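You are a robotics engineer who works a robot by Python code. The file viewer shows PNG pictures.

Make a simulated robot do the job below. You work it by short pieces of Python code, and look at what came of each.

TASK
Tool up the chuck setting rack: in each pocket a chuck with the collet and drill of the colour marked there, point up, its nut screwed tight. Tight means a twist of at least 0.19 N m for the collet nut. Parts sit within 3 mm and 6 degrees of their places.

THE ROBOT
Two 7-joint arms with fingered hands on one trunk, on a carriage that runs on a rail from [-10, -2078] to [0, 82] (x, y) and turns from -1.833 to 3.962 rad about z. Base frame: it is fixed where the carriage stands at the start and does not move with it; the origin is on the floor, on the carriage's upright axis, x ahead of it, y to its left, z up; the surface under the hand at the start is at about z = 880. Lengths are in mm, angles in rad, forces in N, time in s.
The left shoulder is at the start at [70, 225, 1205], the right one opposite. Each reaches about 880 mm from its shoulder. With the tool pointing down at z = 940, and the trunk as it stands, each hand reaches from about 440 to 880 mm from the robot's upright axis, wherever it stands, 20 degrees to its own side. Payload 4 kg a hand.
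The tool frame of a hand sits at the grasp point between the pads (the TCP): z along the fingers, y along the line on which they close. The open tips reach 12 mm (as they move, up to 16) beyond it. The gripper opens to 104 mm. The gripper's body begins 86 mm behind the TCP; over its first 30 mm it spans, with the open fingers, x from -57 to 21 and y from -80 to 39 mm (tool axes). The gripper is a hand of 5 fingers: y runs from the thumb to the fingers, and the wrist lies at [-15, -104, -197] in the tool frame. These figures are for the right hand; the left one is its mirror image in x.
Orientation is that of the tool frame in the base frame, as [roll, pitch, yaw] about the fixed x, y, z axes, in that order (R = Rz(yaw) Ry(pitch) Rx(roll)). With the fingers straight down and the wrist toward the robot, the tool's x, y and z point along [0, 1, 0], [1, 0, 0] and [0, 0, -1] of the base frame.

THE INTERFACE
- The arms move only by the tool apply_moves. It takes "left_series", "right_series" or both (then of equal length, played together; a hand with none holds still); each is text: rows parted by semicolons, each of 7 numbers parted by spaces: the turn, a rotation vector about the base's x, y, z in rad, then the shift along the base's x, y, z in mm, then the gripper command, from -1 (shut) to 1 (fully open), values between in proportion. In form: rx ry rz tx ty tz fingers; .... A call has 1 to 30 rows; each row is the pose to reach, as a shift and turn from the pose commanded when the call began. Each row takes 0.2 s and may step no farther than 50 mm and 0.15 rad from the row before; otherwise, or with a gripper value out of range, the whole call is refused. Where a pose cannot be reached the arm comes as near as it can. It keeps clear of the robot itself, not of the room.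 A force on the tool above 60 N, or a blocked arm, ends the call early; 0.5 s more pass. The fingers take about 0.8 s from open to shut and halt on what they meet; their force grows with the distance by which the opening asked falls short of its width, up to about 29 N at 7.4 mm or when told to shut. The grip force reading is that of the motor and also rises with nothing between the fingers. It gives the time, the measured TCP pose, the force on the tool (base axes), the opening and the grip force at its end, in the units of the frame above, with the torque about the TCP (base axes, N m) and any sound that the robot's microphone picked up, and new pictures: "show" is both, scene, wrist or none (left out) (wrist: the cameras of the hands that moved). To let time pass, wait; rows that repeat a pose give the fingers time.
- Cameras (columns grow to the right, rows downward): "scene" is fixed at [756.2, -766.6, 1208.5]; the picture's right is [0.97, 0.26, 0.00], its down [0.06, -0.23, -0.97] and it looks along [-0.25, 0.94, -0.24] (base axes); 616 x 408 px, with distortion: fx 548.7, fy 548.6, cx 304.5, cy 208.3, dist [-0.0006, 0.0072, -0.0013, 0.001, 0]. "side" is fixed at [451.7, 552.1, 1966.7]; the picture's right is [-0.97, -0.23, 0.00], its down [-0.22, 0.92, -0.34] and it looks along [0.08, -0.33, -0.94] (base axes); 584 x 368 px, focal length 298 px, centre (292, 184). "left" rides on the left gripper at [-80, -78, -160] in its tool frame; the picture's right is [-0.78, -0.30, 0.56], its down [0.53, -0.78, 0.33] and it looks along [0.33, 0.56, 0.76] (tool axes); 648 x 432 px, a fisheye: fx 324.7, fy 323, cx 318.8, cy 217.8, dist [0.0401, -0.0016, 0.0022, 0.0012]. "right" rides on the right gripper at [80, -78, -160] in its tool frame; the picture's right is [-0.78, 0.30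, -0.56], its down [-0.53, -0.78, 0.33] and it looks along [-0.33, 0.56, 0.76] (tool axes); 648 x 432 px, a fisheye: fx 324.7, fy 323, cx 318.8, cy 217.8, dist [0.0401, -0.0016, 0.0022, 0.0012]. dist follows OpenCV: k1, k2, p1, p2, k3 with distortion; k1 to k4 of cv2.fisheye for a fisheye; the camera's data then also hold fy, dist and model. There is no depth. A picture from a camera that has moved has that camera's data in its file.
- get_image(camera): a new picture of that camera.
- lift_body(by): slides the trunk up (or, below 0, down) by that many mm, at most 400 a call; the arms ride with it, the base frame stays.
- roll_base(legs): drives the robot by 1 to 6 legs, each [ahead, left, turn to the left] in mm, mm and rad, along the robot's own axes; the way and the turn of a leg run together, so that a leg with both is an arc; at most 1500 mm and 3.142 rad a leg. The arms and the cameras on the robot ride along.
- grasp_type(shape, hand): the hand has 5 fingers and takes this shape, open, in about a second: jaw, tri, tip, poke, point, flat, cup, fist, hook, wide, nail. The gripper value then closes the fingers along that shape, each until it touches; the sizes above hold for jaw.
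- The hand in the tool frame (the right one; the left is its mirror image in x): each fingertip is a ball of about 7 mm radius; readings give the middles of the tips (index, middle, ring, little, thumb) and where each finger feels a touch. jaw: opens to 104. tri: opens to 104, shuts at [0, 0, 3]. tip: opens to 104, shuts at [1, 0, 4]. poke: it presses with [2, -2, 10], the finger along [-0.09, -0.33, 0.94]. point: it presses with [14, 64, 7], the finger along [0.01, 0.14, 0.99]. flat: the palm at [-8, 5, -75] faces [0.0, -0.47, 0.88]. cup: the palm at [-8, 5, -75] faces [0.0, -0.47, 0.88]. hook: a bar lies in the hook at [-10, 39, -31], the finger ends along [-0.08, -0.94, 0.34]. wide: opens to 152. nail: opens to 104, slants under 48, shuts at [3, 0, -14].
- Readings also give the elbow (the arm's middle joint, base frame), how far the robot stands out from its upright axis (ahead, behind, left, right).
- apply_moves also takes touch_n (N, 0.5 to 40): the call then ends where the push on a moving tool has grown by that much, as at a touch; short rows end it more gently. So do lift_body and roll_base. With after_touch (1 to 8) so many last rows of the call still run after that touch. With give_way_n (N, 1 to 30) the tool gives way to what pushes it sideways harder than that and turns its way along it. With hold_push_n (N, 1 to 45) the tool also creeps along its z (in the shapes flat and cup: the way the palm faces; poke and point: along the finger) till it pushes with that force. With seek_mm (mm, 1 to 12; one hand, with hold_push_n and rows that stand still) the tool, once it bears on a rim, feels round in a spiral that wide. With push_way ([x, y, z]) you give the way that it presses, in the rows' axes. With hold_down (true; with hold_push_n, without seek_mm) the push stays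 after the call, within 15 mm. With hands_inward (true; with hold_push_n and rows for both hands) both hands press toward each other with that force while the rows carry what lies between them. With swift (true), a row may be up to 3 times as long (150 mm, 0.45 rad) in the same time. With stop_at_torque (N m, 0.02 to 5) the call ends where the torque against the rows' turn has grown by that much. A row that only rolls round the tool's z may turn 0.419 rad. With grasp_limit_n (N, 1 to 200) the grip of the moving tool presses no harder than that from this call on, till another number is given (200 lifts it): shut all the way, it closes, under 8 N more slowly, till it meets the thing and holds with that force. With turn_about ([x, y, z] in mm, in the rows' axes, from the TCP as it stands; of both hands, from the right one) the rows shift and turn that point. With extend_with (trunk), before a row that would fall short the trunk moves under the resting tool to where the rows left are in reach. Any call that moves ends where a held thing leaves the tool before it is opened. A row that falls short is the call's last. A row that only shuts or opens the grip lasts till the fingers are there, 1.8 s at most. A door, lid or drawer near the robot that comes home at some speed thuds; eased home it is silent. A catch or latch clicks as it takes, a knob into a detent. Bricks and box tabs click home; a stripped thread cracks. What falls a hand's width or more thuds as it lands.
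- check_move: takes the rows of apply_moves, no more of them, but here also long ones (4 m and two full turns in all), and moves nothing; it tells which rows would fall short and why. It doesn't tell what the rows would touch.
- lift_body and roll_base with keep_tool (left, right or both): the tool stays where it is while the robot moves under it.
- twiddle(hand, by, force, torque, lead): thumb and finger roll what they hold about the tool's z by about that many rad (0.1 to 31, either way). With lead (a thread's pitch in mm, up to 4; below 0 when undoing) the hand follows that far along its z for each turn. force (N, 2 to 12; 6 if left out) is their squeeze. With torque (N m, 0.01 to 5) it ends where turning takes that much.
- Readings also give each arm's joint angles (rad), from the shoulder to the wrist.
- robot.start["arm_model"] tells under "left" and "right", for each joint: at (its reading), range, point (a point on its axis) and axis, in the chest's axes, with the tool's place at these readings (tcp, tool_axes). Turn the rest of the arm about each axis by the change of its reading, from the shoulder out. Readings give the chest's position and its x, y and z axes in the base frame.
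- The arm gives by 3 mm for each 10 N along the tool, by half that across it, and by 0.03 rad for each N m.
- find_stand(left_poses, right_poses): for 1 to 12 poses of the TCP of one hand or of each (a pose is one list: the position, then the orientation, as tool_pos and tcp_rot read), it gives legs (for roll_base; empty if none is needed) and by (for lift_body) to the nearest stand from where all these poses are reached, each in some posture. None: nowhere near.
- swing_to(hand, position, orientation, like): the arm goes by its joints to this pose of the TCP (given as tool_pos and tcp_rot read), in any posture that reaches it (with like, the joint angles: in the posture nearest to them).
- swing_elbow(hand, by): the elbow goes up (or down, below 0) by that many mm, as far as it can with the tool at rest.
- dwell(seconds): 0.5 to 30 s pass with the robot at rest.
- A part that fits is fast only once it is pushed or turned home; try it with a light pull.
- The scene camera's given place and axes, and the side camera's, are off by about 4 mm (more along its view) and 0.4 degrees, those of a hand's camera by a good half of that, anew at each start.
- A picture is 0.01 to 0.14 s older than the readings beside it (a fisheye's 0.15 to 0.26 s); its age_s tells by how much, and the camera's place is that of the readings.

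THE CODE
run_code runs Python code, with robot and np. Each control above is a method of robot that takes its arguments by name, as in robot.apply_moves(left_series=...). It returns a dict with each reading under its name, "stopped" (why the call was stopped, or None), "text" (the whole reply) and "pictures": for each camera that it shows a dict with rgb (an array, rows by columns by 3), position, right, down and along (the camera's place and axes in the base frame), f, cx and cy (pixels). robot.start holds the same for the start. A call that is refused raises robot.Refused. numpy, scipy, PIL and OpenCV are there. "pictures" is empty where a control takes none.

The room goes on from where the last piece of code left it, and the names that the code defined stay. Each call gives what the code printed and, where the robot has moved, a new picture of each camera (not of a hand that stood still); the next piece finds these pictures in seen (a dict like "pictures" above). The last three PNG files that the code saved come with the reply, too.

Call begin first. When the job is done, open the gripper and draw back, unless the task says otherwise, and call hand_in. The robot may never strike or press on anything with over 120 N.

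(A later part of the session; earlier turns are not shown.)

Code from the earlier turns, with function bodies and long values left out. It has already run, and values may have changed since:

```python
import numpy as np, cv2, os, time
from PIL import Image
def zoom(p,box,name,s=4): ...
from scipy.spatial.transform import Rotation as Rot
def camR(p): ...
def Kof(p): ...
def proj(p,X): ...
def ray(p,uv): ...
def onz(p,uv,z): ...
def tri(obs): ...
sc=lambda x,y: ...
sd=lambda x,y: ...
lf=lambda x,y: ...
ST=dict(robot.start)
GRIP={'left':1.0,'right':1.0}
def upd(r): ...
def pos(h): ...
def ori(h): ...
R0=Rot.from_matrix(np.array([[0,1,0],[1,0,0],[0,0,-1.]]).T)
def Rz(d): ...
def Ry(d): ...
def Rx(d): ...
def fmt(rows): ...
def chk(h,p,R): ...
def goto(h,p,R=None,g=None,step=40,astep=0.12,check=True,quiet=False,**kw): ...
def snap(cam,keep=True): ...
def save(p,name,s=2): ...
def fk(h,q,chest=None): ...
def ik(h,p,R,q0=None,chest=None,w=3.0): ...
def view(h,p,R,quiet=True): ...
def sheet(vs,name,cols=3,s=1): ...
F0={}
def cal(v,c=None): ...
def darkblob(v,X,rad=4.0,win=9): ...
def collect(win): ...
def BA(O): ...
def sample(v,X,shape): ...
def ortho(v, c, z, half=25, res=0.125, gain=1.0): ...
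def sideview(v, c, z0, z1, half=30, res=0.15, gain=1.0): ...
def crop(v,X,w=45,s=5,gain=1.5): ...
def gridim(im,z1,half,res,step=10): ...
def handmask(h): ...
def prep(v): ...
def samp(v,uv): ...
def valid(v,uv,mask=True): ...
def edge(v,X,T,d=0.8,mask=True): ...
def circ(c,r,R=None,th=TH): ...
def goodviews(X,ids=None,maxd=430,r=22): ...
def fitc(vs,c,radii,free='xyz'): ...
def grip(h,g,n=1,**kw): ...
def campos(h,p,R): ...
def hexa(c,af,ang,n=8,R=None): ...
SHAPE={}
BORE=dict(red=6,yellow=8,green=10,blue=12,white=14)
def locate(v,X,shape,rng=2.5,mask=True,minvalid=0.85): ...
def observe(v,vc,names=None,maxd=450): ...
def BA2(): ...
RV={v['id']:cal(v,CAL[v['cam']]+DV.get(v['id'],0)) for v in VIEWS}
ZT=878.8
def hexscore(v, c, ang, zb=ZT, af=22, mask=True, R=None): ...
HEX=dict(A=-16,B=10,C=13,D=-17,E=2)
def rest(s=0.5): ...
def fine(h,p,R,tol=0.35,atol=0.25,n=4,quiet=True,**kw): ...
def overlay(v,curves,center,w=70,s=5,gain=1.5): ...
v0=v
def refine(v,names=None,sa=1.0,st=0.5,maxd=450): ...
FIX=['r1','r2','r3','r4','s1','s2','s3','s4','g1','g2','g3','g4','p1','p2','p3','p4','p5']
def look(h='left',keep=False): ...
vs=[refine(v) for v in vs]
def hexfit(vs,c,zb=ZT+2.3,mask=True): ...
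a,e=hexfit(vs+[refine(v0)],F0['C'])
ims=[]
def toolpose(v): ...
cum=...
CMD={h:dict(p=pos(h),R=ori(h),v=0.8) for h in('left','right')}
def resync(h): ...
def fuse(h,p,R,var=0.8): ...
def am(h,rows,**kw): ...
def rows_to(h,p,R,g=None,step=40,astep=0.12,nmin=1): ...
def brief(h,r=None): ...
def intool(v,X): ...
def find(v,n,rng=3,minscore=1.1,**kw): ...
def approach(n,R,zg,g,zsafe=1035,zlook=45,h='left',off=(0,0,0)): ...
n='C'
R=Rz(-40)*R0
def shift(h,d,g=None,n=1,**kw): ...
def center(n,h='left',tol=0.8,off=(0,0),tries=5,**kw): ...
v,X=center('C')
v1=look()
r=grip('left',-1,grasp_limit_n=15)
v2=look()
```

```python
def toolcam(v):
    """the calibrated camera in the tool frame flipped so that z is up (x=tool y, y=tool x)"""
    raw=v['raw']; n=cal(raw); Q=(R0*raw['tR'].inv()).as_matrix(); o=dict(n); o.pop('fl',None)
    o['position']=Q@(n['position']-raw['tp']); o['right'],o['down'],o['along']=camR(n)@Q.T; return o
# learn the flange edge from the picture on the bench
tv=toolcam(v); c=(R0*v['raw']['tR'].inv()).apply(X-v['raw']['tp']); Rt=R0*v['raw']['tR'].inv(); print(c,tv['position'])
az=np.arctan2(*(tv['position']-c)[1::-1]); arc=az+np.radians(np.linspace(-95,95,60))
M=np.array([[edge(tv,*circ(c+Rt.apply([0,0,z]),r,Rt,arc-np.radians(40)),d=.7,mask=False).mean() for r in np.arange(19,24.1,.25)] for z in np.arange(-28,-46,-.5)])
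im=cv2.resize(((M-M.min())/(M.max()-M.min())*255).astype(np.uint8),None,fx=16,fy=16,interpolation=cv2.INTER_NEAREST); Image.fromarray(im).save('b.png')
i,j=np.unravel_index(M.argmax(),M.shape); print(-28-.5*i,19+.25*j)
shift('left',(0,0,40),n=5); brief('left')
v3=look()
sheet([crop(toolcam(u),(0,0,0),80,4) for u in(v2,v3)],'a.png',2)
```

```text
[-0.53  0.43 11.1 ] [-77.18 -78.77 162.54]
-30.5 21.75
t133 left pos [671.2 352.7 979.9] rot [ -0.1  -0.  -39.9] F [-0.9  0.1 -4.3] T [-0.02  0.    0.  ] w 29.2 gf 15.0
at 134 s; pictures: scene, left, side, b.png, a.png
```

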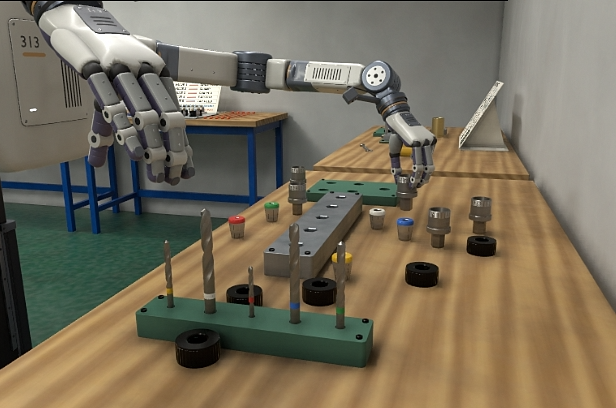

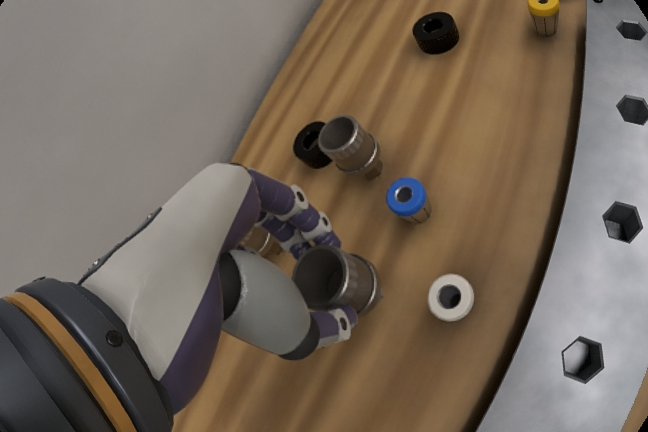

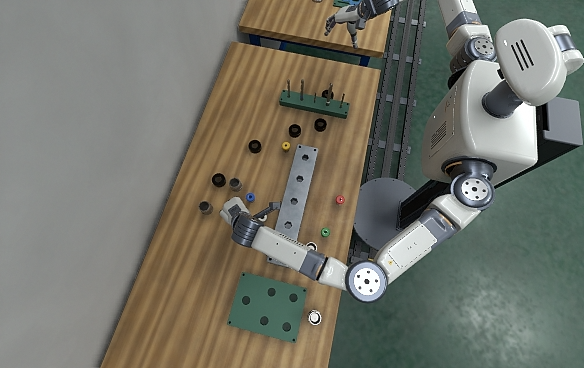

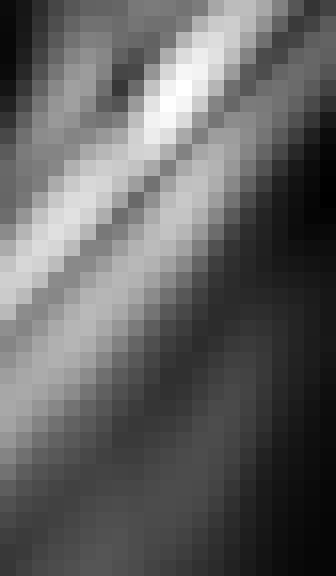

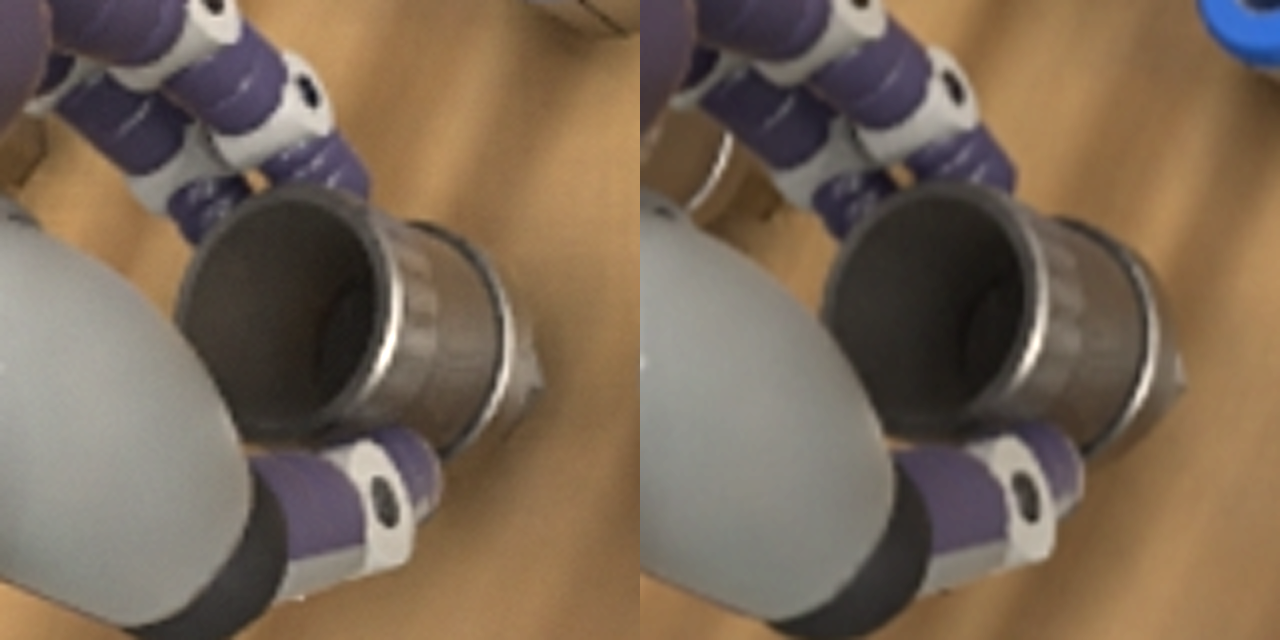

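```python
def inhand_chuck(v,ztop):
    tv=toolcam(v); az=np.arctan2(tv['position'][1],tv['position'][0])
    a=locate(tv,np.array([0,0,ztop]),[circ((0,0,0),16.4,th=az+np.radians(np.linspace(-30,215,60)))],rng=4,mask=False)
    b=locate(tv,np.array([*a[0][:2],ztop-30.5]),[circ((0,0,0),21.75,th=az+np.radians(np.linspace(-10,110,40)))],rng=2,mask=False)
    return a,b
for u in(v,v2,v3): print(inhand_chuck(u,11.1))
tv=toolcam(v3); az=np.arctan2(tv['position'][1],tv['position'][0])
sheet([overlay(tv,[circ((0,0,11),16.4,th=az+np.radians(np.linspace(-30,215,60)))[0],circ((0,0,-19.5),21.75,th=az+np.radians(np.linspace(-10,110,40)))[0]],(0,0,0),80,4)],'a.png',1)
```

```text
((array([-0.52,  0.53, 11.1 ]), np.float64(1.2604140043258667)), (array([ -0.68,   0.53, -19.4 ]), np.float64(1.7112886905670166)))
((array([-0.57,  0.57, 11.1 ]), np.float64(1.3038400411605835)), (array([ -0.77,   0.64, -19.4 ]), np.float64(1.719841718673706)))
((array([-0.44, -0.89, 11.1 ]), np.float64(1.3004904985427856)), (array([ -0.64,  -0.28, -19.4 ]), np.float64(1.723535180091858)))
at 134 s; pictures: a.png
```

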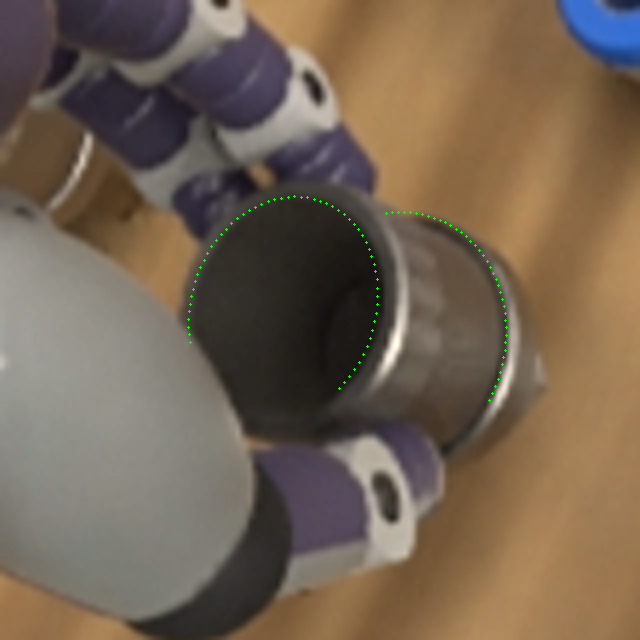

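```python
def align(axis):
    axis=np.array(axis,float); axis/=np.linalg.norm(axis); k=np.cross(axis,[0,0,1.]); s=np.linalg.norm(k)
    return Rot.from_rotvec(k/max(s,1e-9)*np.arcsin(s))
def chuck_pose(v,ztop):
    a,b=inhand_chuck(v,ztop); top=a[0]; fl=b[0]+[0.16,0,0]; ax=(top-fl)/30.5; ax/=np.linalg.norm(ax)
    print('  in hand: top',top,'tilt',np.degrees(ax[:2]),'scores',round(a[1],2),round(b[1],2))
    return top-72*ax,ax
def handfor(point,ax,yaw,target):
    Q=Rz(yaw)*align(ax); return np.array(target,float)-Q.apply(point),Q*R0
bot,ax=chuck_pose(v3,10.6)
pk='p4'; yaw=-40-HEX['C']-0.3
p,R=handfor(bot,ax,yaw,F0[pk]+[0,0,60]); goto('left',(*CMD['left']['p'][:2],p[2]),CMD['left']['R']); goto('left',p,R,step=25)
v=look(); bot,ax=chuck_pose(v,10.6)
p,R=handfor(bot,ax,yaw,F0[pk]+[0,0,6]); goto('left',p,R,step=15)
v=refine(look(),sa=1.5,st=0.8); tp,tR=toolpose(v); print(v['n'],'shank bottom - pocket',tp+(tR*R0.inv()).apply(bot)-F0[pk])
fuse('left',tp,tR,0.5)
p,R=handfor(bot,ax,yaw,F0[pk]+[0,0,-12]); r=goto('left',p,R,step=2,touch_n=6,check=False)
```

```text
in hand: top [-0.16 -0.68 10.6 ] tilt [ 0.19 -1.04] scores 1.29 1.72
t135 left pos [ 670.7  353.5 1040.7] rot [ -0.1   0.1 -39.8] F [-0.2 -0.1 -4.6] T [ 0.   -0.02  0.01] w 29.4 gf 14.9 | left_touch: [[-7.2, 17.1, 3.8], [7.0, 17.4, 4.7], None, None, [0.5, -19.8, 2.4]]
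t137 left pos [ 518.7  339.8 1039.2] rot [ -1.1  -0.3 -54.6] F [ 0.1  1.  -3.2] T [ 0.   -0.01  0.01] w 29.3 gf 15.2 | left_touch: [[-7.1, 16.4, 3.9], [7.0, 17.3, 4.1], None, None, [1.8, -20.3, 2.9]]
  in hand: top [-1.24 -2.32 10.6 ] tilt [-0.21 -1.79] scores 1.33 1.58
t139 left pos [519.3 341.1 985.7] rot [ -1.7   0.5 -54.4] F [-0.1 -0.3 -4.6] T [-0.03  0.02  0.01] w 28.1 gf 15.5 | left_touch: [[-6.1, 17.0, 3.9], [5.3, 18.5, 3.5], None, None, [0.9, -20.4, 2.8]]
6 shank bottom - pocket [-1.23  2.17  4.41]
t141 left pos [520.1 341.  968.1] rot [ -1.9   0.  -54.3] F [ 0.4 -0.4 -4.1] T [ 0.04  0.01 -0.01] w 28.6 gf 15.3 | left_touch: [[-7.3, 16.9, 3.9], [5.6, 17.0, 3.8], None, None, [0.4, -19.3, 2.7]]
at 141 s; pictures: scene, left, side
```

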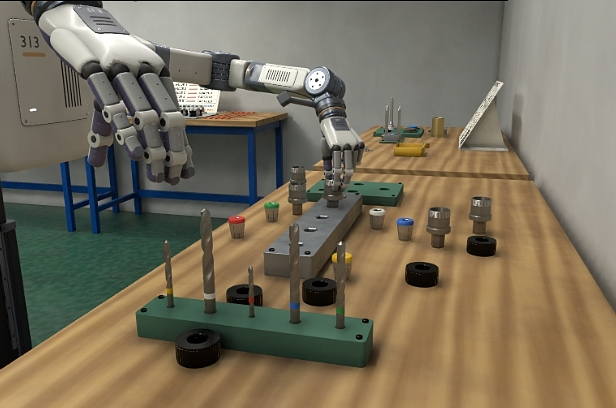

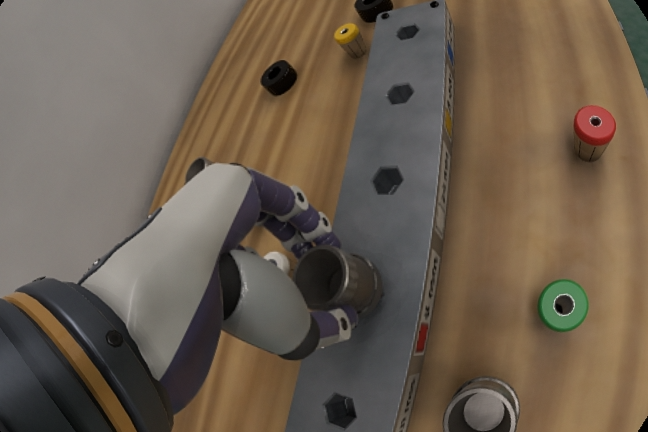

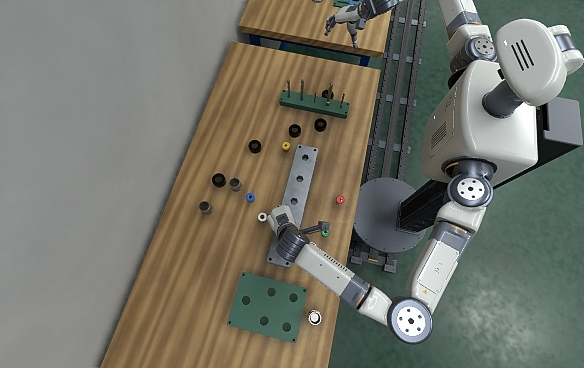

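```python
r=shift('left',(0,0,-24),n=10,touch_n=7); brief('left',r)
r=rest(1); brief('left',r)
v=look(); print(inhand_chuck(v,11))
```

```text
t144 left pos [519.6 339.  950.8] rot [ -1.8   0.  -54.5] F [-1.7  0.4 -1.7] T [0.01 0.   0.05] w 28.7 gf 15.0 STOPPED: stopped in row 10 (left hand): the force on the tool changed by as much as was asked; the commanded pose now lies on the row's line, as far along as the tool got | left_touch: [[-7.8, 16.6, 3.9], [5.7, 17.0, 3.5], None, None, [-1.0, -21.2, 3.2]] | stopped in row 10 (left hand): the force on the tool changed by as much as was asked; the commanded pose now lies on the row's line, as far along as the tool got
t145 left pos [519.6 338.9 950.9] rot [ -1.9  -0.  -54.4] F [-2.6 -0.8 -1.2] T [-0.02 -0.01  0.05] w 28.7 gf 15.5 | left_mean force: [-2.54, -0.28, -1.04] | left_touch: [[-6.8, 17.7, 4.5], [5.9, 17.5, 4.5], None, None, [-0.1, -21.1, 3.3]] | right_mean force: [-0.05, 0.07, 0.15]
((array([-2.48, -0.78, 11.  ]), np.float64(1.2606394290924072)), (array([ -1.29,   0.83, -19.5 ]), np.float64(0.9812248349189758)))
at 146 s; pictures: scene, left, side
```

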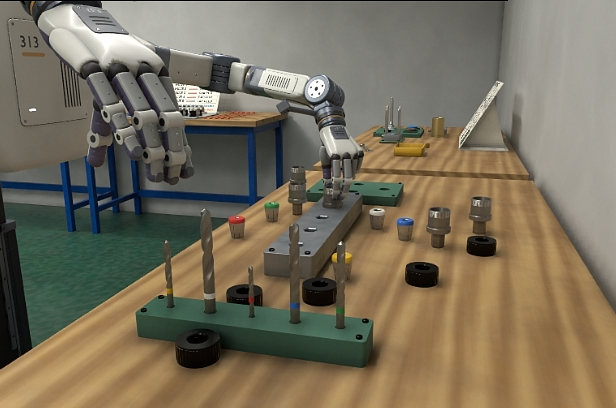

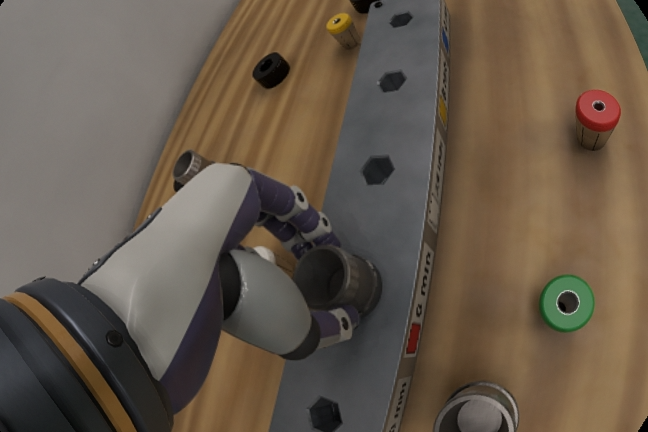

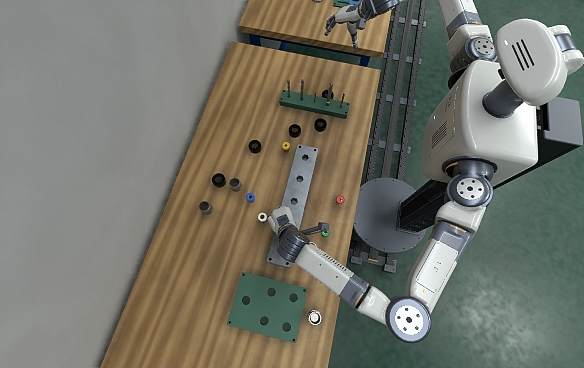

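```python
r=am('left',[[0,0,0,0,0,0,-1]]*5,hold_push_n=8); brief('left',r)
r=grip('left',0.2); brief('left',r)
goto('left',(*F0['p4'][:2],1010),Rz(-54)*R0,step=15)
v=refine(look()); 
goto('left',(560,300,1030),Rz(-10)*R0); w=refine(look())
FIX.remove('p4')
c,rr,s=fitc([v,w],F0['p4']+[0,0,42],[16.4],'xyz'); print(c-F0['p4'],s)
sheet([overlay(u,[circ(c,16.4)[0]],c,60,5) for u in(v,w)],'a.png',2)
```

```text
t147 left pos [520.  338.5 950.5] rot [ -1.8  -0.1 -54.4] F [-4.8 -0.4  4.9] T [ 0.05 -0.03  0.07] w 28.7 gf 14.8 | left_mean force: [-3.83, -0.44, 2.22] | left_touch: [[-6.7, 17.0, 4.2], [5.9, 16.2, 3.7], None, None, [0.3, -21.5, 2.4]] | right_mean force: [0.14, 0.02, -0.03]
t150 left pos [517.5 338.5 950.5] rot [ -1.9   0.  -54.4] F [0.3 0.4 0.2] T [ 0.    0.01 -0.01] w 65.2 gf 0.1 | left_mean force: [-0.27, -0.21, -0.39] | right_mean force: [0.03, 0.09, 0.12]
  resync [ 2.38  1.3  -3.9 ]
t151 left pos [ 519.9  341.3 1006.1] rot [  0.1   0.4 -53.8] F [1.1 0.4 0.8] T [ 0.    0.   -0.02] w 65.2 gf 0.1
t153 left pos [ 559.   299.5 1029.3] rot [ 0.2 -0.3 -9.7] F [ 0.1  0.9 -0.1] T [-0.03  0.02 -0.01] w 65.2 gf 0.1
[ 0.33  0.29 41.63] 0.8100190162658691
at 154 s; pictures: scene, left, side, a.png
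```

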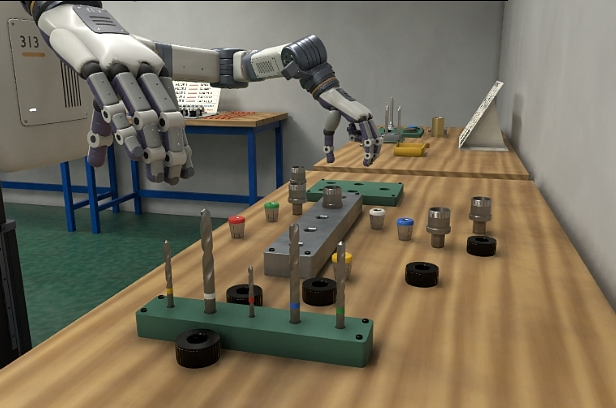

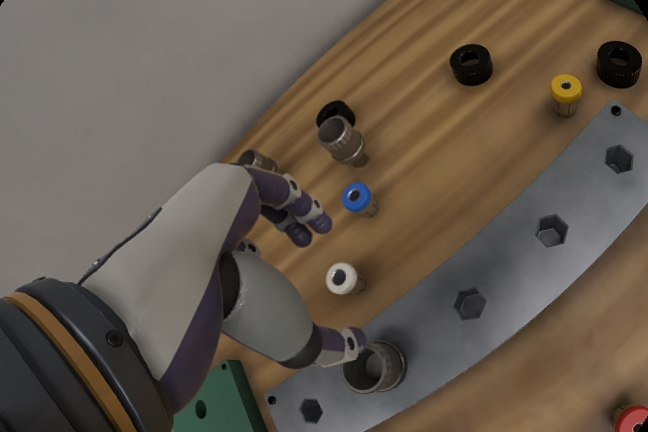

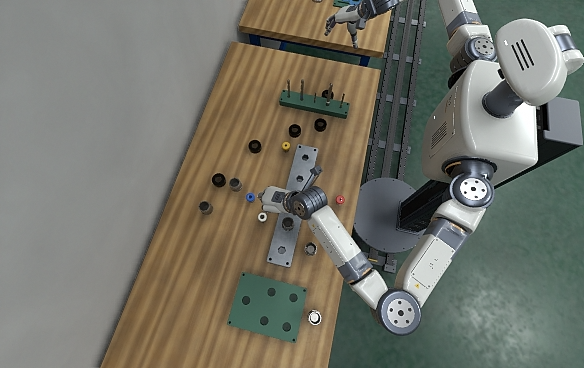

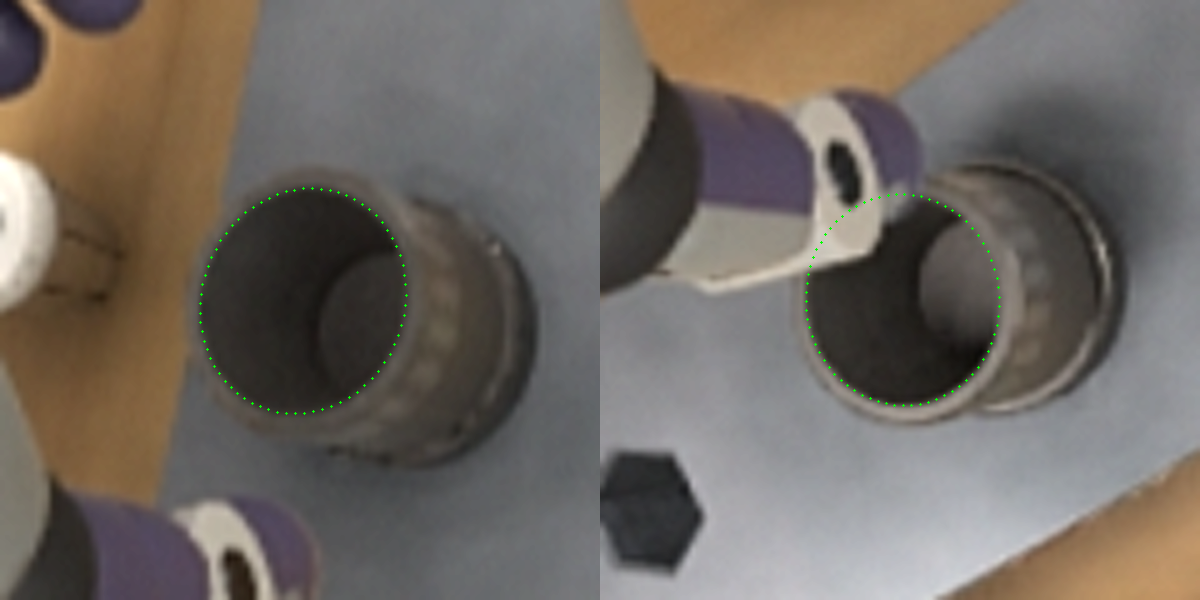

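```python
def up(h,z,step=25):
    p=CMD[h]['p'].copy()
    if p[2]<z: p[2]=z; goto(h,p,CMD[h]['R'],step=step,quiet=True)
def pick_chuck(n,yaw):
    up('left',1020)
    r=approach(n,Rz(yaw)*R0,940,0.3)
    if r['stopped']: raise RuntimeError('touch on the way down')
    v,X=center(n)
    grip('left',-1,grasp_limit_n=6); r=grip('left',-1,grasp_limit_n=13); brief('left',r)
    if not 25<ST['left_grip_width']<38: raise RuntimeError('bad grip')
    zt=-intool(v,X)[2]
    shift('left',(0,0,24),n=3); up('left',1045)
    return zt-0.5
def put_chuck(n,pk,yaw0,zt):
    yaw=yaw0-HEX[n]-0.3
    goto('left',(*F0[pk][:2],1045),Rz(yaw)*R0,step=30,quiet=True)
    v=look(); bot,ax=chuck_pose(v,zt)
    if np.abs(ax[:2]).max()>0.08: raise RuntimeError('leans')
    p,R=handfor(bot,ax,yaw,F0[pk]+[0,0,7]); goto('left',p,R,step=20,quiet=True)
    v=refine(look(),sa=1.5,st=0.8); tp,tR=toolpose(v); bot,ax=chuck_pose(v,zt)
    print(v['n'],'shank bottom - pocket',tp+(tR*R0.inv()).apply(bot)-F0[pk]); fuse('left',tp,tR,0.5)
    p,R=handfor(bot,ax,yaw,F0[pk]+[0,0,-10]); r=goto('left',p,R,step=2,touch_n=6,check=False)
    if r['stopped']: raise RuntimeError('touch at the mouth')
    r=shift('left',(0,0,-26),n=10,touch_n=7); print('seat',pos('left'),'expected',F0[pk][2]+42-zt)
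    if pos('left')[2]>F0[pk][2]+42-zt+2.5: raise RuntimeError('not seated')
    finish_chuck(pk,yaw)
def finish_chuck(pk,yaw):
    r=am('left',[[0,0,0,0,0,0,-1]]*4,hold_push_n=8); brief('left')
    grip('left',0.2); shift('left',(0,0,60),n=4)
    if pk in FIX: FIX.remove(pk)
    v=refine(look()); r=locate(v,F0[pk]+[0,0,41.8],SHAPE['A'],mask=False); print('chuck top off',r[0]-F0[pk],r[1])
zt=pick_chuck('D',-30); put_chuck('D','p5',-30,zt)
```

```text
seen [-0.77  0.52  0.  ]
t159 left pos [422.1 404.6 940.4] rot [  0.   -0.1 -30.2] F [ 0.8 -0.3  0.3] T [ 0.03 -0.02  0.06] w 68.9 gf 0.0
  off [-0.37  2.32]  off [0.42 1.67]  off [ 1.36 -0.61]  off [-0.96 -1.43]  off [1.03 1.49]
t167 left pos [423.4 402.5 940.8] rot [  0.   -0.1 -30.2] F [ 1.5 -0.5 -0.2] T [ 0.04 -0.01 -0.03] w 30.1 gf 12.3 | left_mean force: [0.59, -0.39, 0.19] | left_touch: [[-8.1, 15.7, 3.8], [6.1, 15.1, 4.0], None, None, [-1.1, -21.1, 3.2]] | right_mean force: [0.05, 0.19, -0.27]
  in hand: top [-1.   -2.44 11.07] tilt [-0.04 -2.42] scores 1.16 1.47
  in hand: top [-3.23 -2.78 11.07] tilt [-0.38 -2.37] scores 1.22 1.39
3 shank bottom - pocket [-1.62  0.44  5.61]
t175 left pos [521.3 432.2 969.5] rot [ -2.2   0.4 -13.3] F [ 0.7  0.1 -3.7] T [ 0.02  0.01 -0.01] w 28.0 gf 13.0 | left_touch: [[-8.0, 15.8, 4.0], [7.9, 13.3, 3.3], None, None, [-0.3, -21.7, 3.4]]
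seat [521.1 432.1 951.2] expected 949.976020351317
t179 left pos [520.9 430.7 950.5] rot [ -2.3   0.3 -13.2] F [-0.5 -1.5  4.2] T [0.   0.05 0.  ] w 29.6 gf 13.0
chuck top off [ 0.15  0.5  41.8 ] 1.322476863861084
at 184 s; pictures: scene, left, side
```

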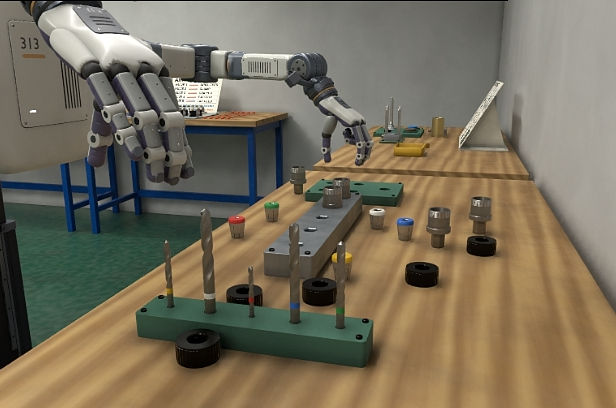

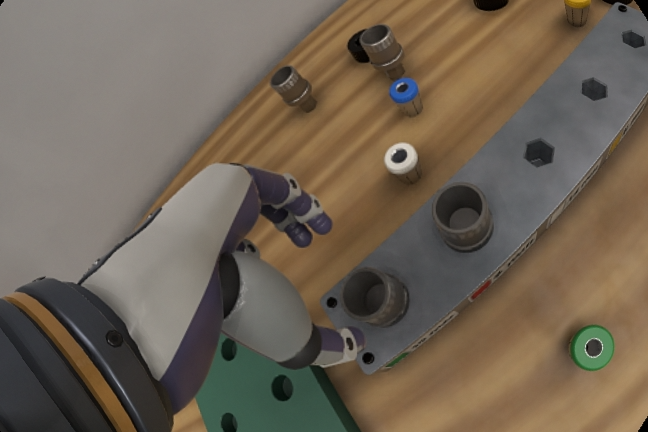

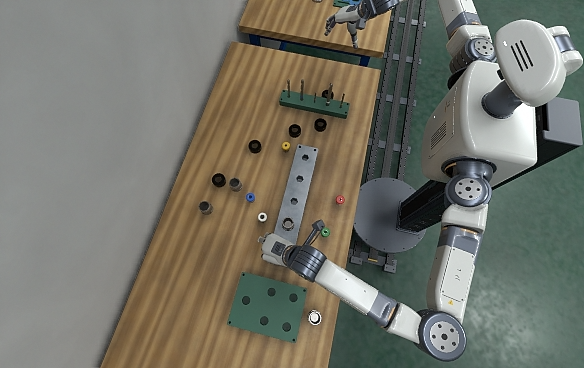

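```python
def center(n,h='left',tol=0.9,off=(0,0),tries=8,**kw):
    for i in range(tries):
        v=look(h); X=find(v,n,**kw); e=intool(v,X)-[*off,0]; e[2]=0; print('  off',e[:2],end='')
        if np.linalg.norm(e)<tol+0.08*i or i==tries-1: break
        shift(h,ori(h).apply(e)*(0.35 if np.linalg.norm(e)<2.5 else 0.7))
    print(); return v,X
zt=pick_chuck('E',-10); put_chuck('E','p3',-10,zt)
```

```text
seen [ 1.18 -0.68  0.  ]
t190 left pos [364.3 612.  939.6] rot [-0.1  0.1 -9.7] F [ 0.1 -0.1 -0.4] T [-0.02 -0.01  0.  ] w 68.5 gf 0.0
  off [-0.4  -0.44]
t193 left pos [364.4 612.  939.6] rot [-0.1 -0.  -9.6] F [1.4 0.7 0.4] T [-0.04 -0.03  0.03] w 29.7 gf 12.7 | left_mean force: [0.84, 0.2, 0.01] | left_touch: [[-7.2, 17.9, 5.0], [7.1, 15.7, 3.4], None, None, [0.1, -20.0, 2.9]] | right_mean force: [0.02, -0.08, -0.16]
  in hand: top [ 0.22 -2.11 10.7 ] tilt [ 0.31 -0.96] scores 1.22 1.53
  in hand: top [-0.3  -1.85 10.7 ] tilt [ 0.54 -1.41] scores 1.18 1.5
5 shank bottom - pocket [-1.15  1.59  6.13]
t204 left pos [518.8 251.  971.6] rot [ -1.5  -0.3 -12.4] F [-1.3  1.5 -4.2] T [0.01 0.04 0.02] w 28.8 gf 12.8 | left_touch: [[-8.3, 17.3, 3.9], [6.0, 15.3, 4.5], None, None, [0.0, -21.5, 2.1]]
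seat [518.3 250.3 950.6] expected 950.4125315529583
t207 left pos [518.  250.1 950.1] rot [ -1.4  -0.7 -12.5] F [1.1 0.8 4.1] T [0.03 0.07 0.04] w 29.4 gf 12.9
chuck top off [ 0.22 -0.54 41.8 ] 1.4627127647399902
at 212 s; pictures: scene, left, side
```

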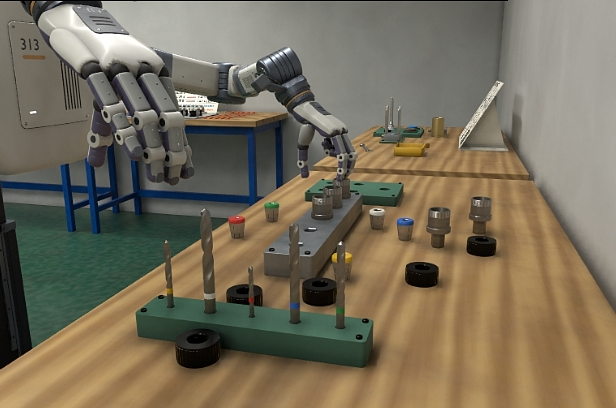

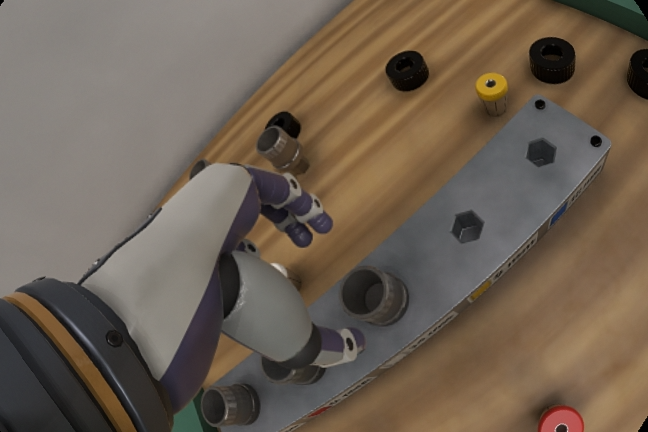

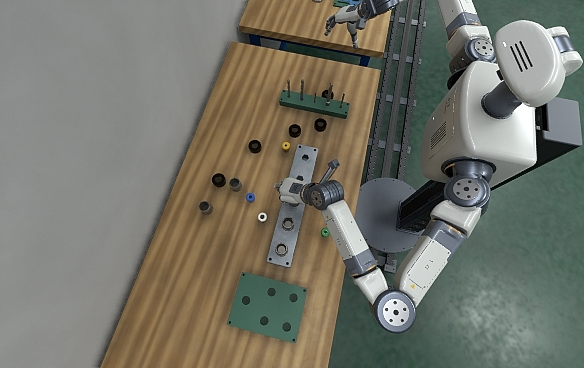

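```python
zt=pick_chuck('A',-20); print(ST['left_elbow']); put_chuck('A','p2',-20,zt); print(ST['left_elbow'])
```

```text
seen [-0.25  0.97  0.  ]
t218 left pos [740.6 239.6 937.9] rot [ -0.1  -0.  -19.9] F [ 0.2 -0.2  0.4] T [-0.01  0.02  0.01] w 69.0 gf 0.1
  off [-1.07 -0.75]  off [0.89 0.41]
t222 left pos [740.3 239.2 937.8] rot [ -0.1  -0.  -19.9] F [ 1.5 -0.1  0. ] T [-0.02 -0.02  0.  ] w 30.3 gf 9.4 | left_mean force: [1.0, -0.53, -0.09] | left_touch: [[-8.2, 16.5, 3.9], [7.0, 15.9, 3.7], None, None, [-0.4, -20.7, 3.0]] | right_mean force: [0.08, 0.16, -0.16]
[355.2, 403.7, 1174.3]
  in hand: top [-3.46 -0.27 12.82] tilt [-1.21  0.33] scores 1.3 1.59
  in hand: top [-2.42 -1.29 12.82] tilt [-1.15 -0.18] scores 1.35 1.53
4 shank bottom - pocket [0.37 1.16 6.54]
t231 left pos [518.1 160.3 968.2] rot [-0.4  1.1 -4.4] F [-0.4 -0.7 -4.8] T [ 0.   -0.03  0.  ] w 27.5 gf 13.3 | left_touch: [[-8.1, 16.7, 2.8], [7.5, 14.6, 4.5], None, None, [0.5, -22.6, 4.1]]
seat [518.7 161.1 949.5] expected 948.1124750747908
t235 left pos [519.2 160.  948.7] rot [-0.4  1.  -4.5] F [-0.5  0.8  3.8] T [ 0.03 -0.04  0.  ] w 28.7 gf 12.7
  resync [-1.3   0.25 -4.55]
chuck top off [ 0.52 -0.21 41.8 ] 1.520458459854126
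[289.0, 471.3, 1143.2]
at 239 s; pictures: scene, left, side
```

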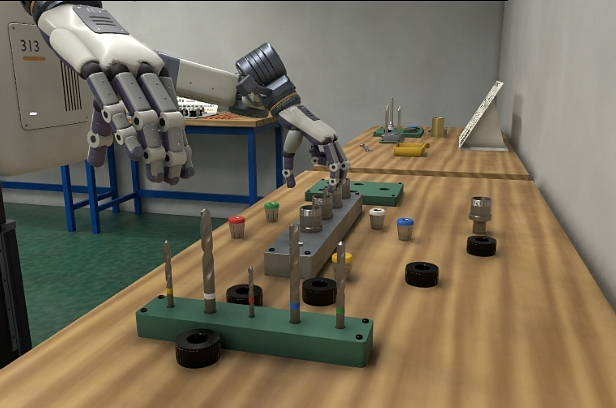

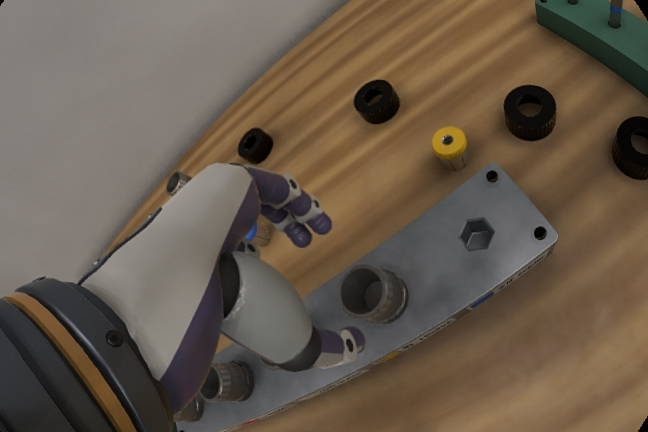

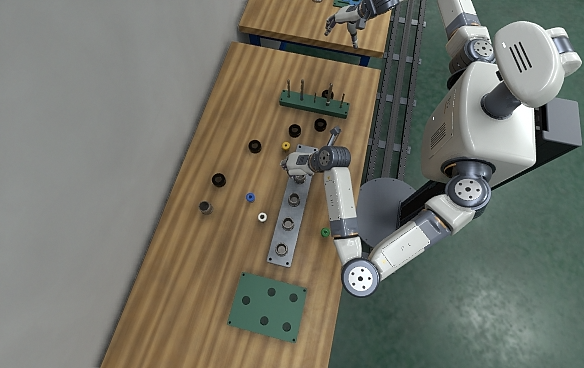

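```python
zt=pick_chuck('B',-10); print(ST['left_elbow']); put_chuck('B','p1',-10,zt); print(ST['left_elbow'])
```

```text
Traceback (most recent call last):
  File "code30", line 2, in <module>
    zt=pick_chuck('B',-10); print(ST['left_elbow']); put_chuck('B','p1',-10,zt); print(ST['left_elbow'])
  File "code27", line 7, in pick_chuck
    r=approach(n,Rz(yaw)*R0,940,0.3)
  File "code20", line 39, in approach
    goto(h,np.array([*F0[n][:2],zsafe])-off,R,g=g,quiet=True)
    ~~~~^^^^^^^^^^^^^^^^^^^^^^^^^^^^^^^^^^^^^^^^^^^^^^^^^^^^^
  File "code4", line 26, in goto
    if 'every row is in reach' not in t: raise RuntimeError(t)
                                         ^^^^^^^^^^^^^^^^^^^^^
RuntimeError: left hand would fall short: row 9 (row 9: the arm is stretched; short by 7.0 mm and 0.0 rad; no clear posture reaches the last pose from here; it does with the tool turned by [0.297, -0.419, 0.0] rad about the base axes; with extend_with the robot looks for a place from which the rows are in reach)
left fingertips at the last pose, as now bent (base frame): [[855.0, 336.0, 1031.0], [858.0, 353.0, 1031.0], [816.0, 376.0, 1091.0], [817.0, 387.0, 1097.0], [781.0, 357.0, 1032.0]]
at 240 s; pictures: scene, left, side
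```

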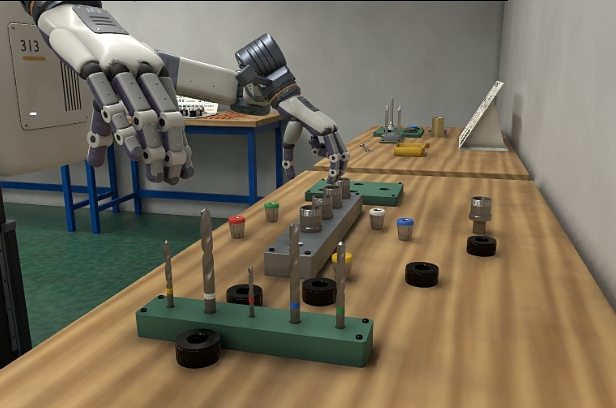

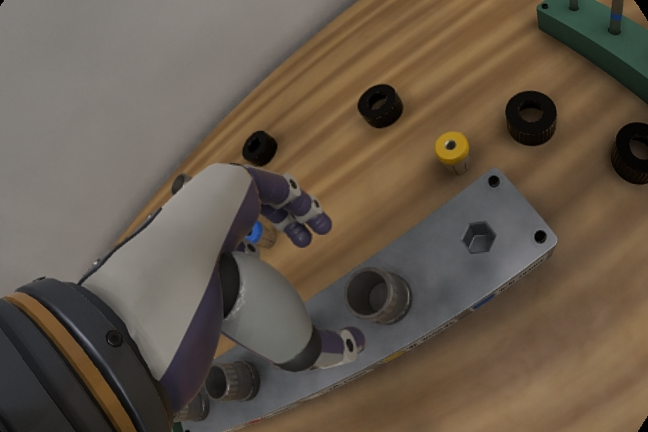

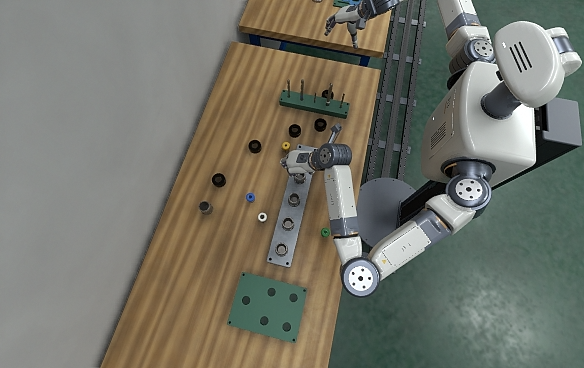

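```python
def reach(h,wps):
    rows=[]
    for p,R in wps:
        rows.append([*(R*CMD[h]['R'].inv()).as_rotvec(),*(np.array(p,float)-CMD[h]['p']),GRIP[h]])
    return robot.check_move(**{h+'_series':fmt(rows)})['text'].split('\n')[0][:260]
for yaw in(0,10,20,30):
    print(yaw,reach('left',[((818,350,z),Rz(yaw)*R0) for z in(1035,985,940,1045)]))
print(ST['chest position'])
```

```text
0 left hand would fall short: row 3 (row 3: the arm is stretched; short by 23.0 mm and 0.0 rad; another posture of the arm reaches the last pose; with extend_with the robot looks for a place from which the rows are in reach)
10 every row is in reach
20 every row is in reach
30 every row is in reach
[-1.1, -0.7, 1228.2]
at 240 s; pictures: scene, side
```

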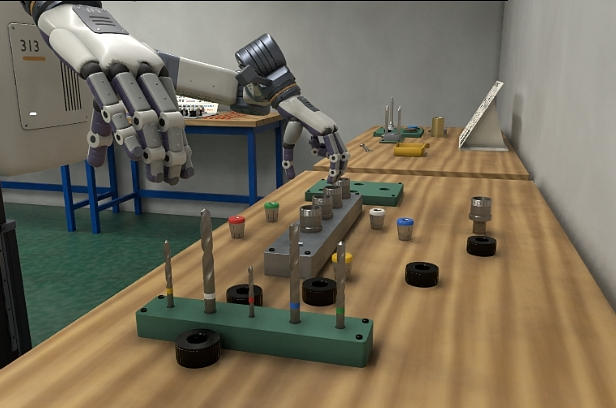

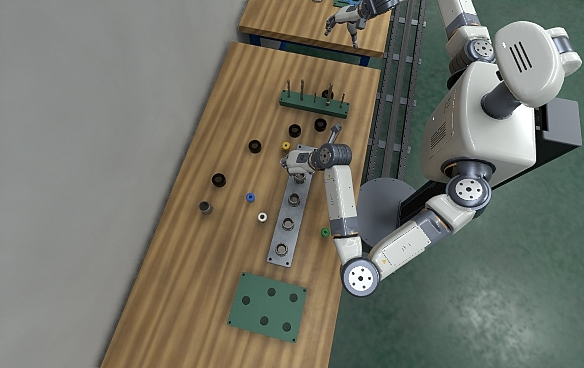

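```python
zt=pick_chuck('B',17); print(ST['left_elbow']); put_chuck('B','p1',17-60,zt); print(ST['left_elbow'])
```

```text
seen [0.17 0.37 0.  ]
t246 left pos [816.7 349.4 939.1] rot [ 0.2  0.1 16.9] F [-0.3  1.2  0.3] T [ 0.   -0.02 -0.02] w 65.9 gf 0.0
  off [1.72 1.74]  off [1.15 0.68]  off [-0.42  1.21]  off [-0.24  1.28]  off [-1.1  -1.58]  off [ 1.02 -0.46]
t254 left pos [818.5 350.2 940.3] rot [ 0.2  0.1 16.9] F [-2.  -1.2  0.3] T [0.05 0.   0.03] w 30.1 gf 12.7 | left_mean force: [-0.2, -0.11, -0.16] | left_touch: [[-6.7, 17.3, 3.5], [5.8, 17.1, 3.2], None, None, [1.2, -21.2, 3.2]] | right_mean force: [-0.15, -0.02, 0.02]
[397.7, 328.3, 1216.7]
  in hand: top [-0.72 -1.35 10.85] tilt [-1.55 -1.7 ] scores 1.4 1.24
  in hand: top [-3.   -3.62 10.85] tilt [-1.13 -2.09] scores 1.49 1.3
6 shank bottom - pocket [-0.82  1.03  7.88]
t264 left pos [518.8  69.7 969.6] rot [ -1.9   1.2 -53.4] F [-0.2  0.3 -4. ] T [-0.02 -0.02  0.02] w 29.5 gf 13.1 | left_touch: [[-6.9, 18.2, 4.3], [5.7, 17.7, 4.6], None, None, [0.4, -20.5, 2.4]]
seat [519.5  70.1 951.1] expected 950.2336855264947
t268 left pos [517.6  69.7 950.4] rot [ -2.1   1.2 -53.1] F [-3.1  0.4  6.6] T [-0.06 -0.01  0.06] w 30.8 gf 13.1
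chuck top off [ 0.23  0.06 41.8 ] 1.580302357673645
[319.4, 431.2, 1129.4]
at 273 s; pictures: scene, left, side
```

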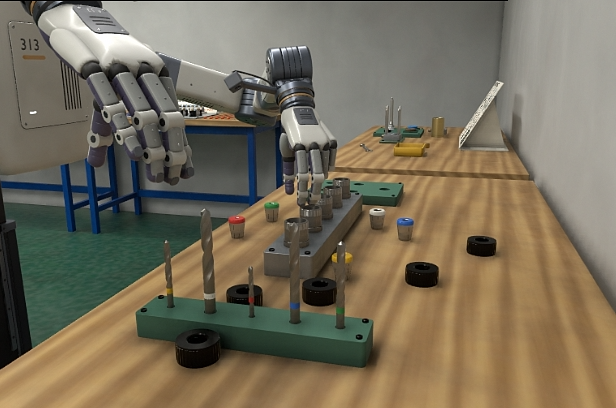

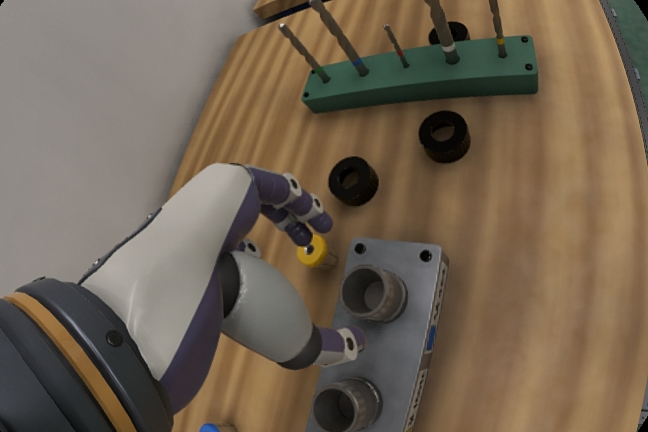

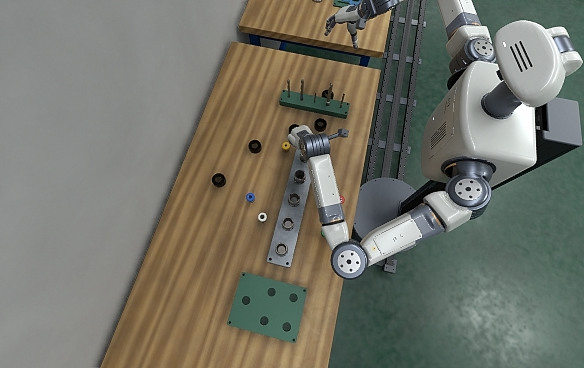

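```python
for i in range(5):
    k='c%d'%(i+1); F0[k]=F0['p%d'%(i+1)]+[0.2,0,41.8]; SHAPE[k]=SHAPE['A']
for n in 'ABCDE': F0.pop(n,None)
for n in BORE:
    vs=goodviews(F0[n],maxd=330); c=np.array([*F0[n][:2],918.7]); rs=np.arange(2,19,0.25)
    prof=np.array([np.mean([edge(v,*circ(c,r),d=0.6).mean() for v in vs]) for r in rs])
    pk=[(float(rs[i]),round(float(prof[i]),2)) for i in range(1,len(rs)-1) if prof[i]>prof[i-1] and prof[i]>prof[i+1] and prof[i]>0.9]
    r0=max([p for p in pk if p[0]<11],key=lambda p:p[1])[0]
    print(n,pk,fitc(vs,c,[r0],'xyzr'),F0[n])
ims=[]
for n,j in(('red',26),('yellow',12),('green',15),('blue',21),('white',20)): ims.append(ortho(RV[j],F0[n],918.7,half=20,gain=1.2))
sheet(ims,'a.png',5)
```

```text
red [(3.25, 2.31), (14.75, 1.35)] (array([354.65, 204.31, 917.81]), array([3.36]), np.float64(2.5275368690490723)) [354.62 204.47 918.31]
yellow [(4.75, 1.81), (15.0, 1.23)] (array([600.7 ,  36.7 , 917.94]), array([4.65]), np.float64(1.9727782011032104)) [600.82  36.82 918.81]
green [(5.5, 2.18), (7.25, 1.3), (14.25, 1.27), (16.0, 1.24)] (array([383.54, 334.42, 918.09]), array([5.55]), np.float64(2.410964012145996)) [383.47 334.69 916.53]
blue [(6.25, 2.03), (15.75, 1.3)] (array([677.1 , 271.21, 918.53]), array([6.19]), np.float64(2.1925737857818604)) [677.24 271.22 918.84]
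white [(7.75, 2.14), (15.75, 1.58)] (array([614.63, 333.  , 918.16]), array([7.88]), np.float64(2.3414132595062256)) [614.27 333.31 919.62]
at 273 s; pictures: a.png
```

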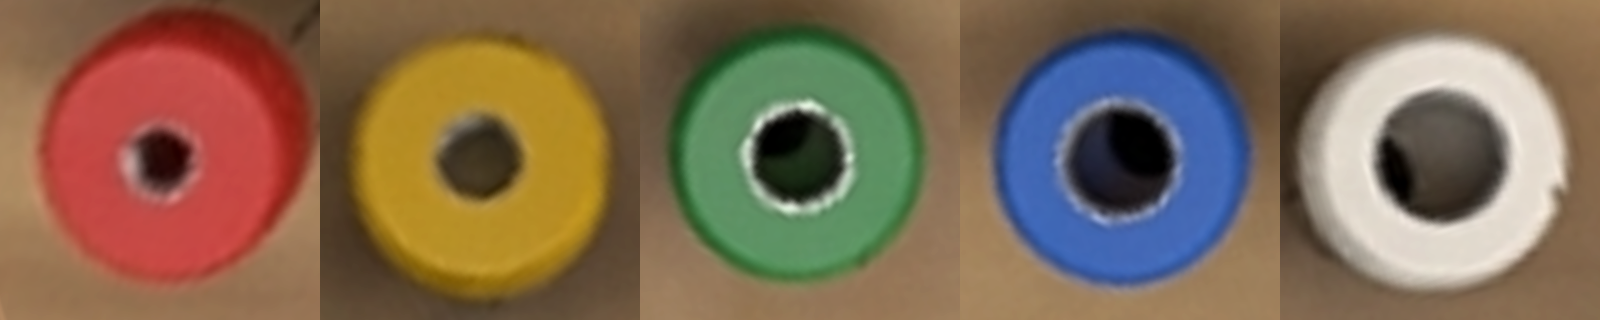

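```python
for n in BORE: F0[n][2]=918.6
def pick_collet(n,yaw,g=0.05):
    up('left',1010)
    r=approach(n,Rz(yaw)*R0,918.5,g,zsafe=1015,zlook=55)
    if r['stopped']: raise RuntimeError('touch on the way down')
    v,X=center(n,minscore=0.9)
    r=grip('left',-1,grasp_limit_n=5); r=grip('left',-1,grasp_limit_n=8); brief('left',r)
    if not 20<ST['left_grip_width']<34: raise RuntimeError('bad grip')
    zt=-intool(v,X)[2]; v1=look()
    shift('left',(0,0,24),n=3); up('left',1025); v2=look(); brief('left')
    sheet([crop(toolcam(u),(0,0,-10),70,4) for u in(v,v1,v2)],'a.png',3)
    return zt,v2
zt,v2=pick_collet('yellow',-65); print(zt)
```

```text
seen [-0.66 -0.12  0.  ]
t278 left pos [602.7  36.4 915.9] rot [ -0.   -0.1 -65.2] F [-0.6 -0.3  0.2] T [-0.01 -0.02  0.02] w 53.8 gf 0.0
  off [-0.93 -1.  ]  off [-1.05 -1.01]  off [-1.26  1.45]  off [1.06 0.27]
t284 left pos [600.4  36.1 916.8] rot [ -0.   -0.2 -65.2] F [ 0.2 -0.2 -0.3] T [-0.04  0.   -0.01] w 25.1 gf 8.5 | left_mean force: [-0.03, -0.34, 0.43] | left_touch: [[-6.1, 15.4, 4.4], [6.2, 13.1, 3.6], None, None, [-1.1, -16.2, 2.8]] | right_mean force: [-0.35, -0.09, -0.42]
t288 left pos [ 600.3   36.8 1025.2] rot [  0.2   0.3 -65.1] F [-0.8  0.  -2. ] T [0.02 0.   0.  ] w 23.5 gf 8.4
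1.7990433344621788
at 287 s; pictures: scene, left, side, a.png
```

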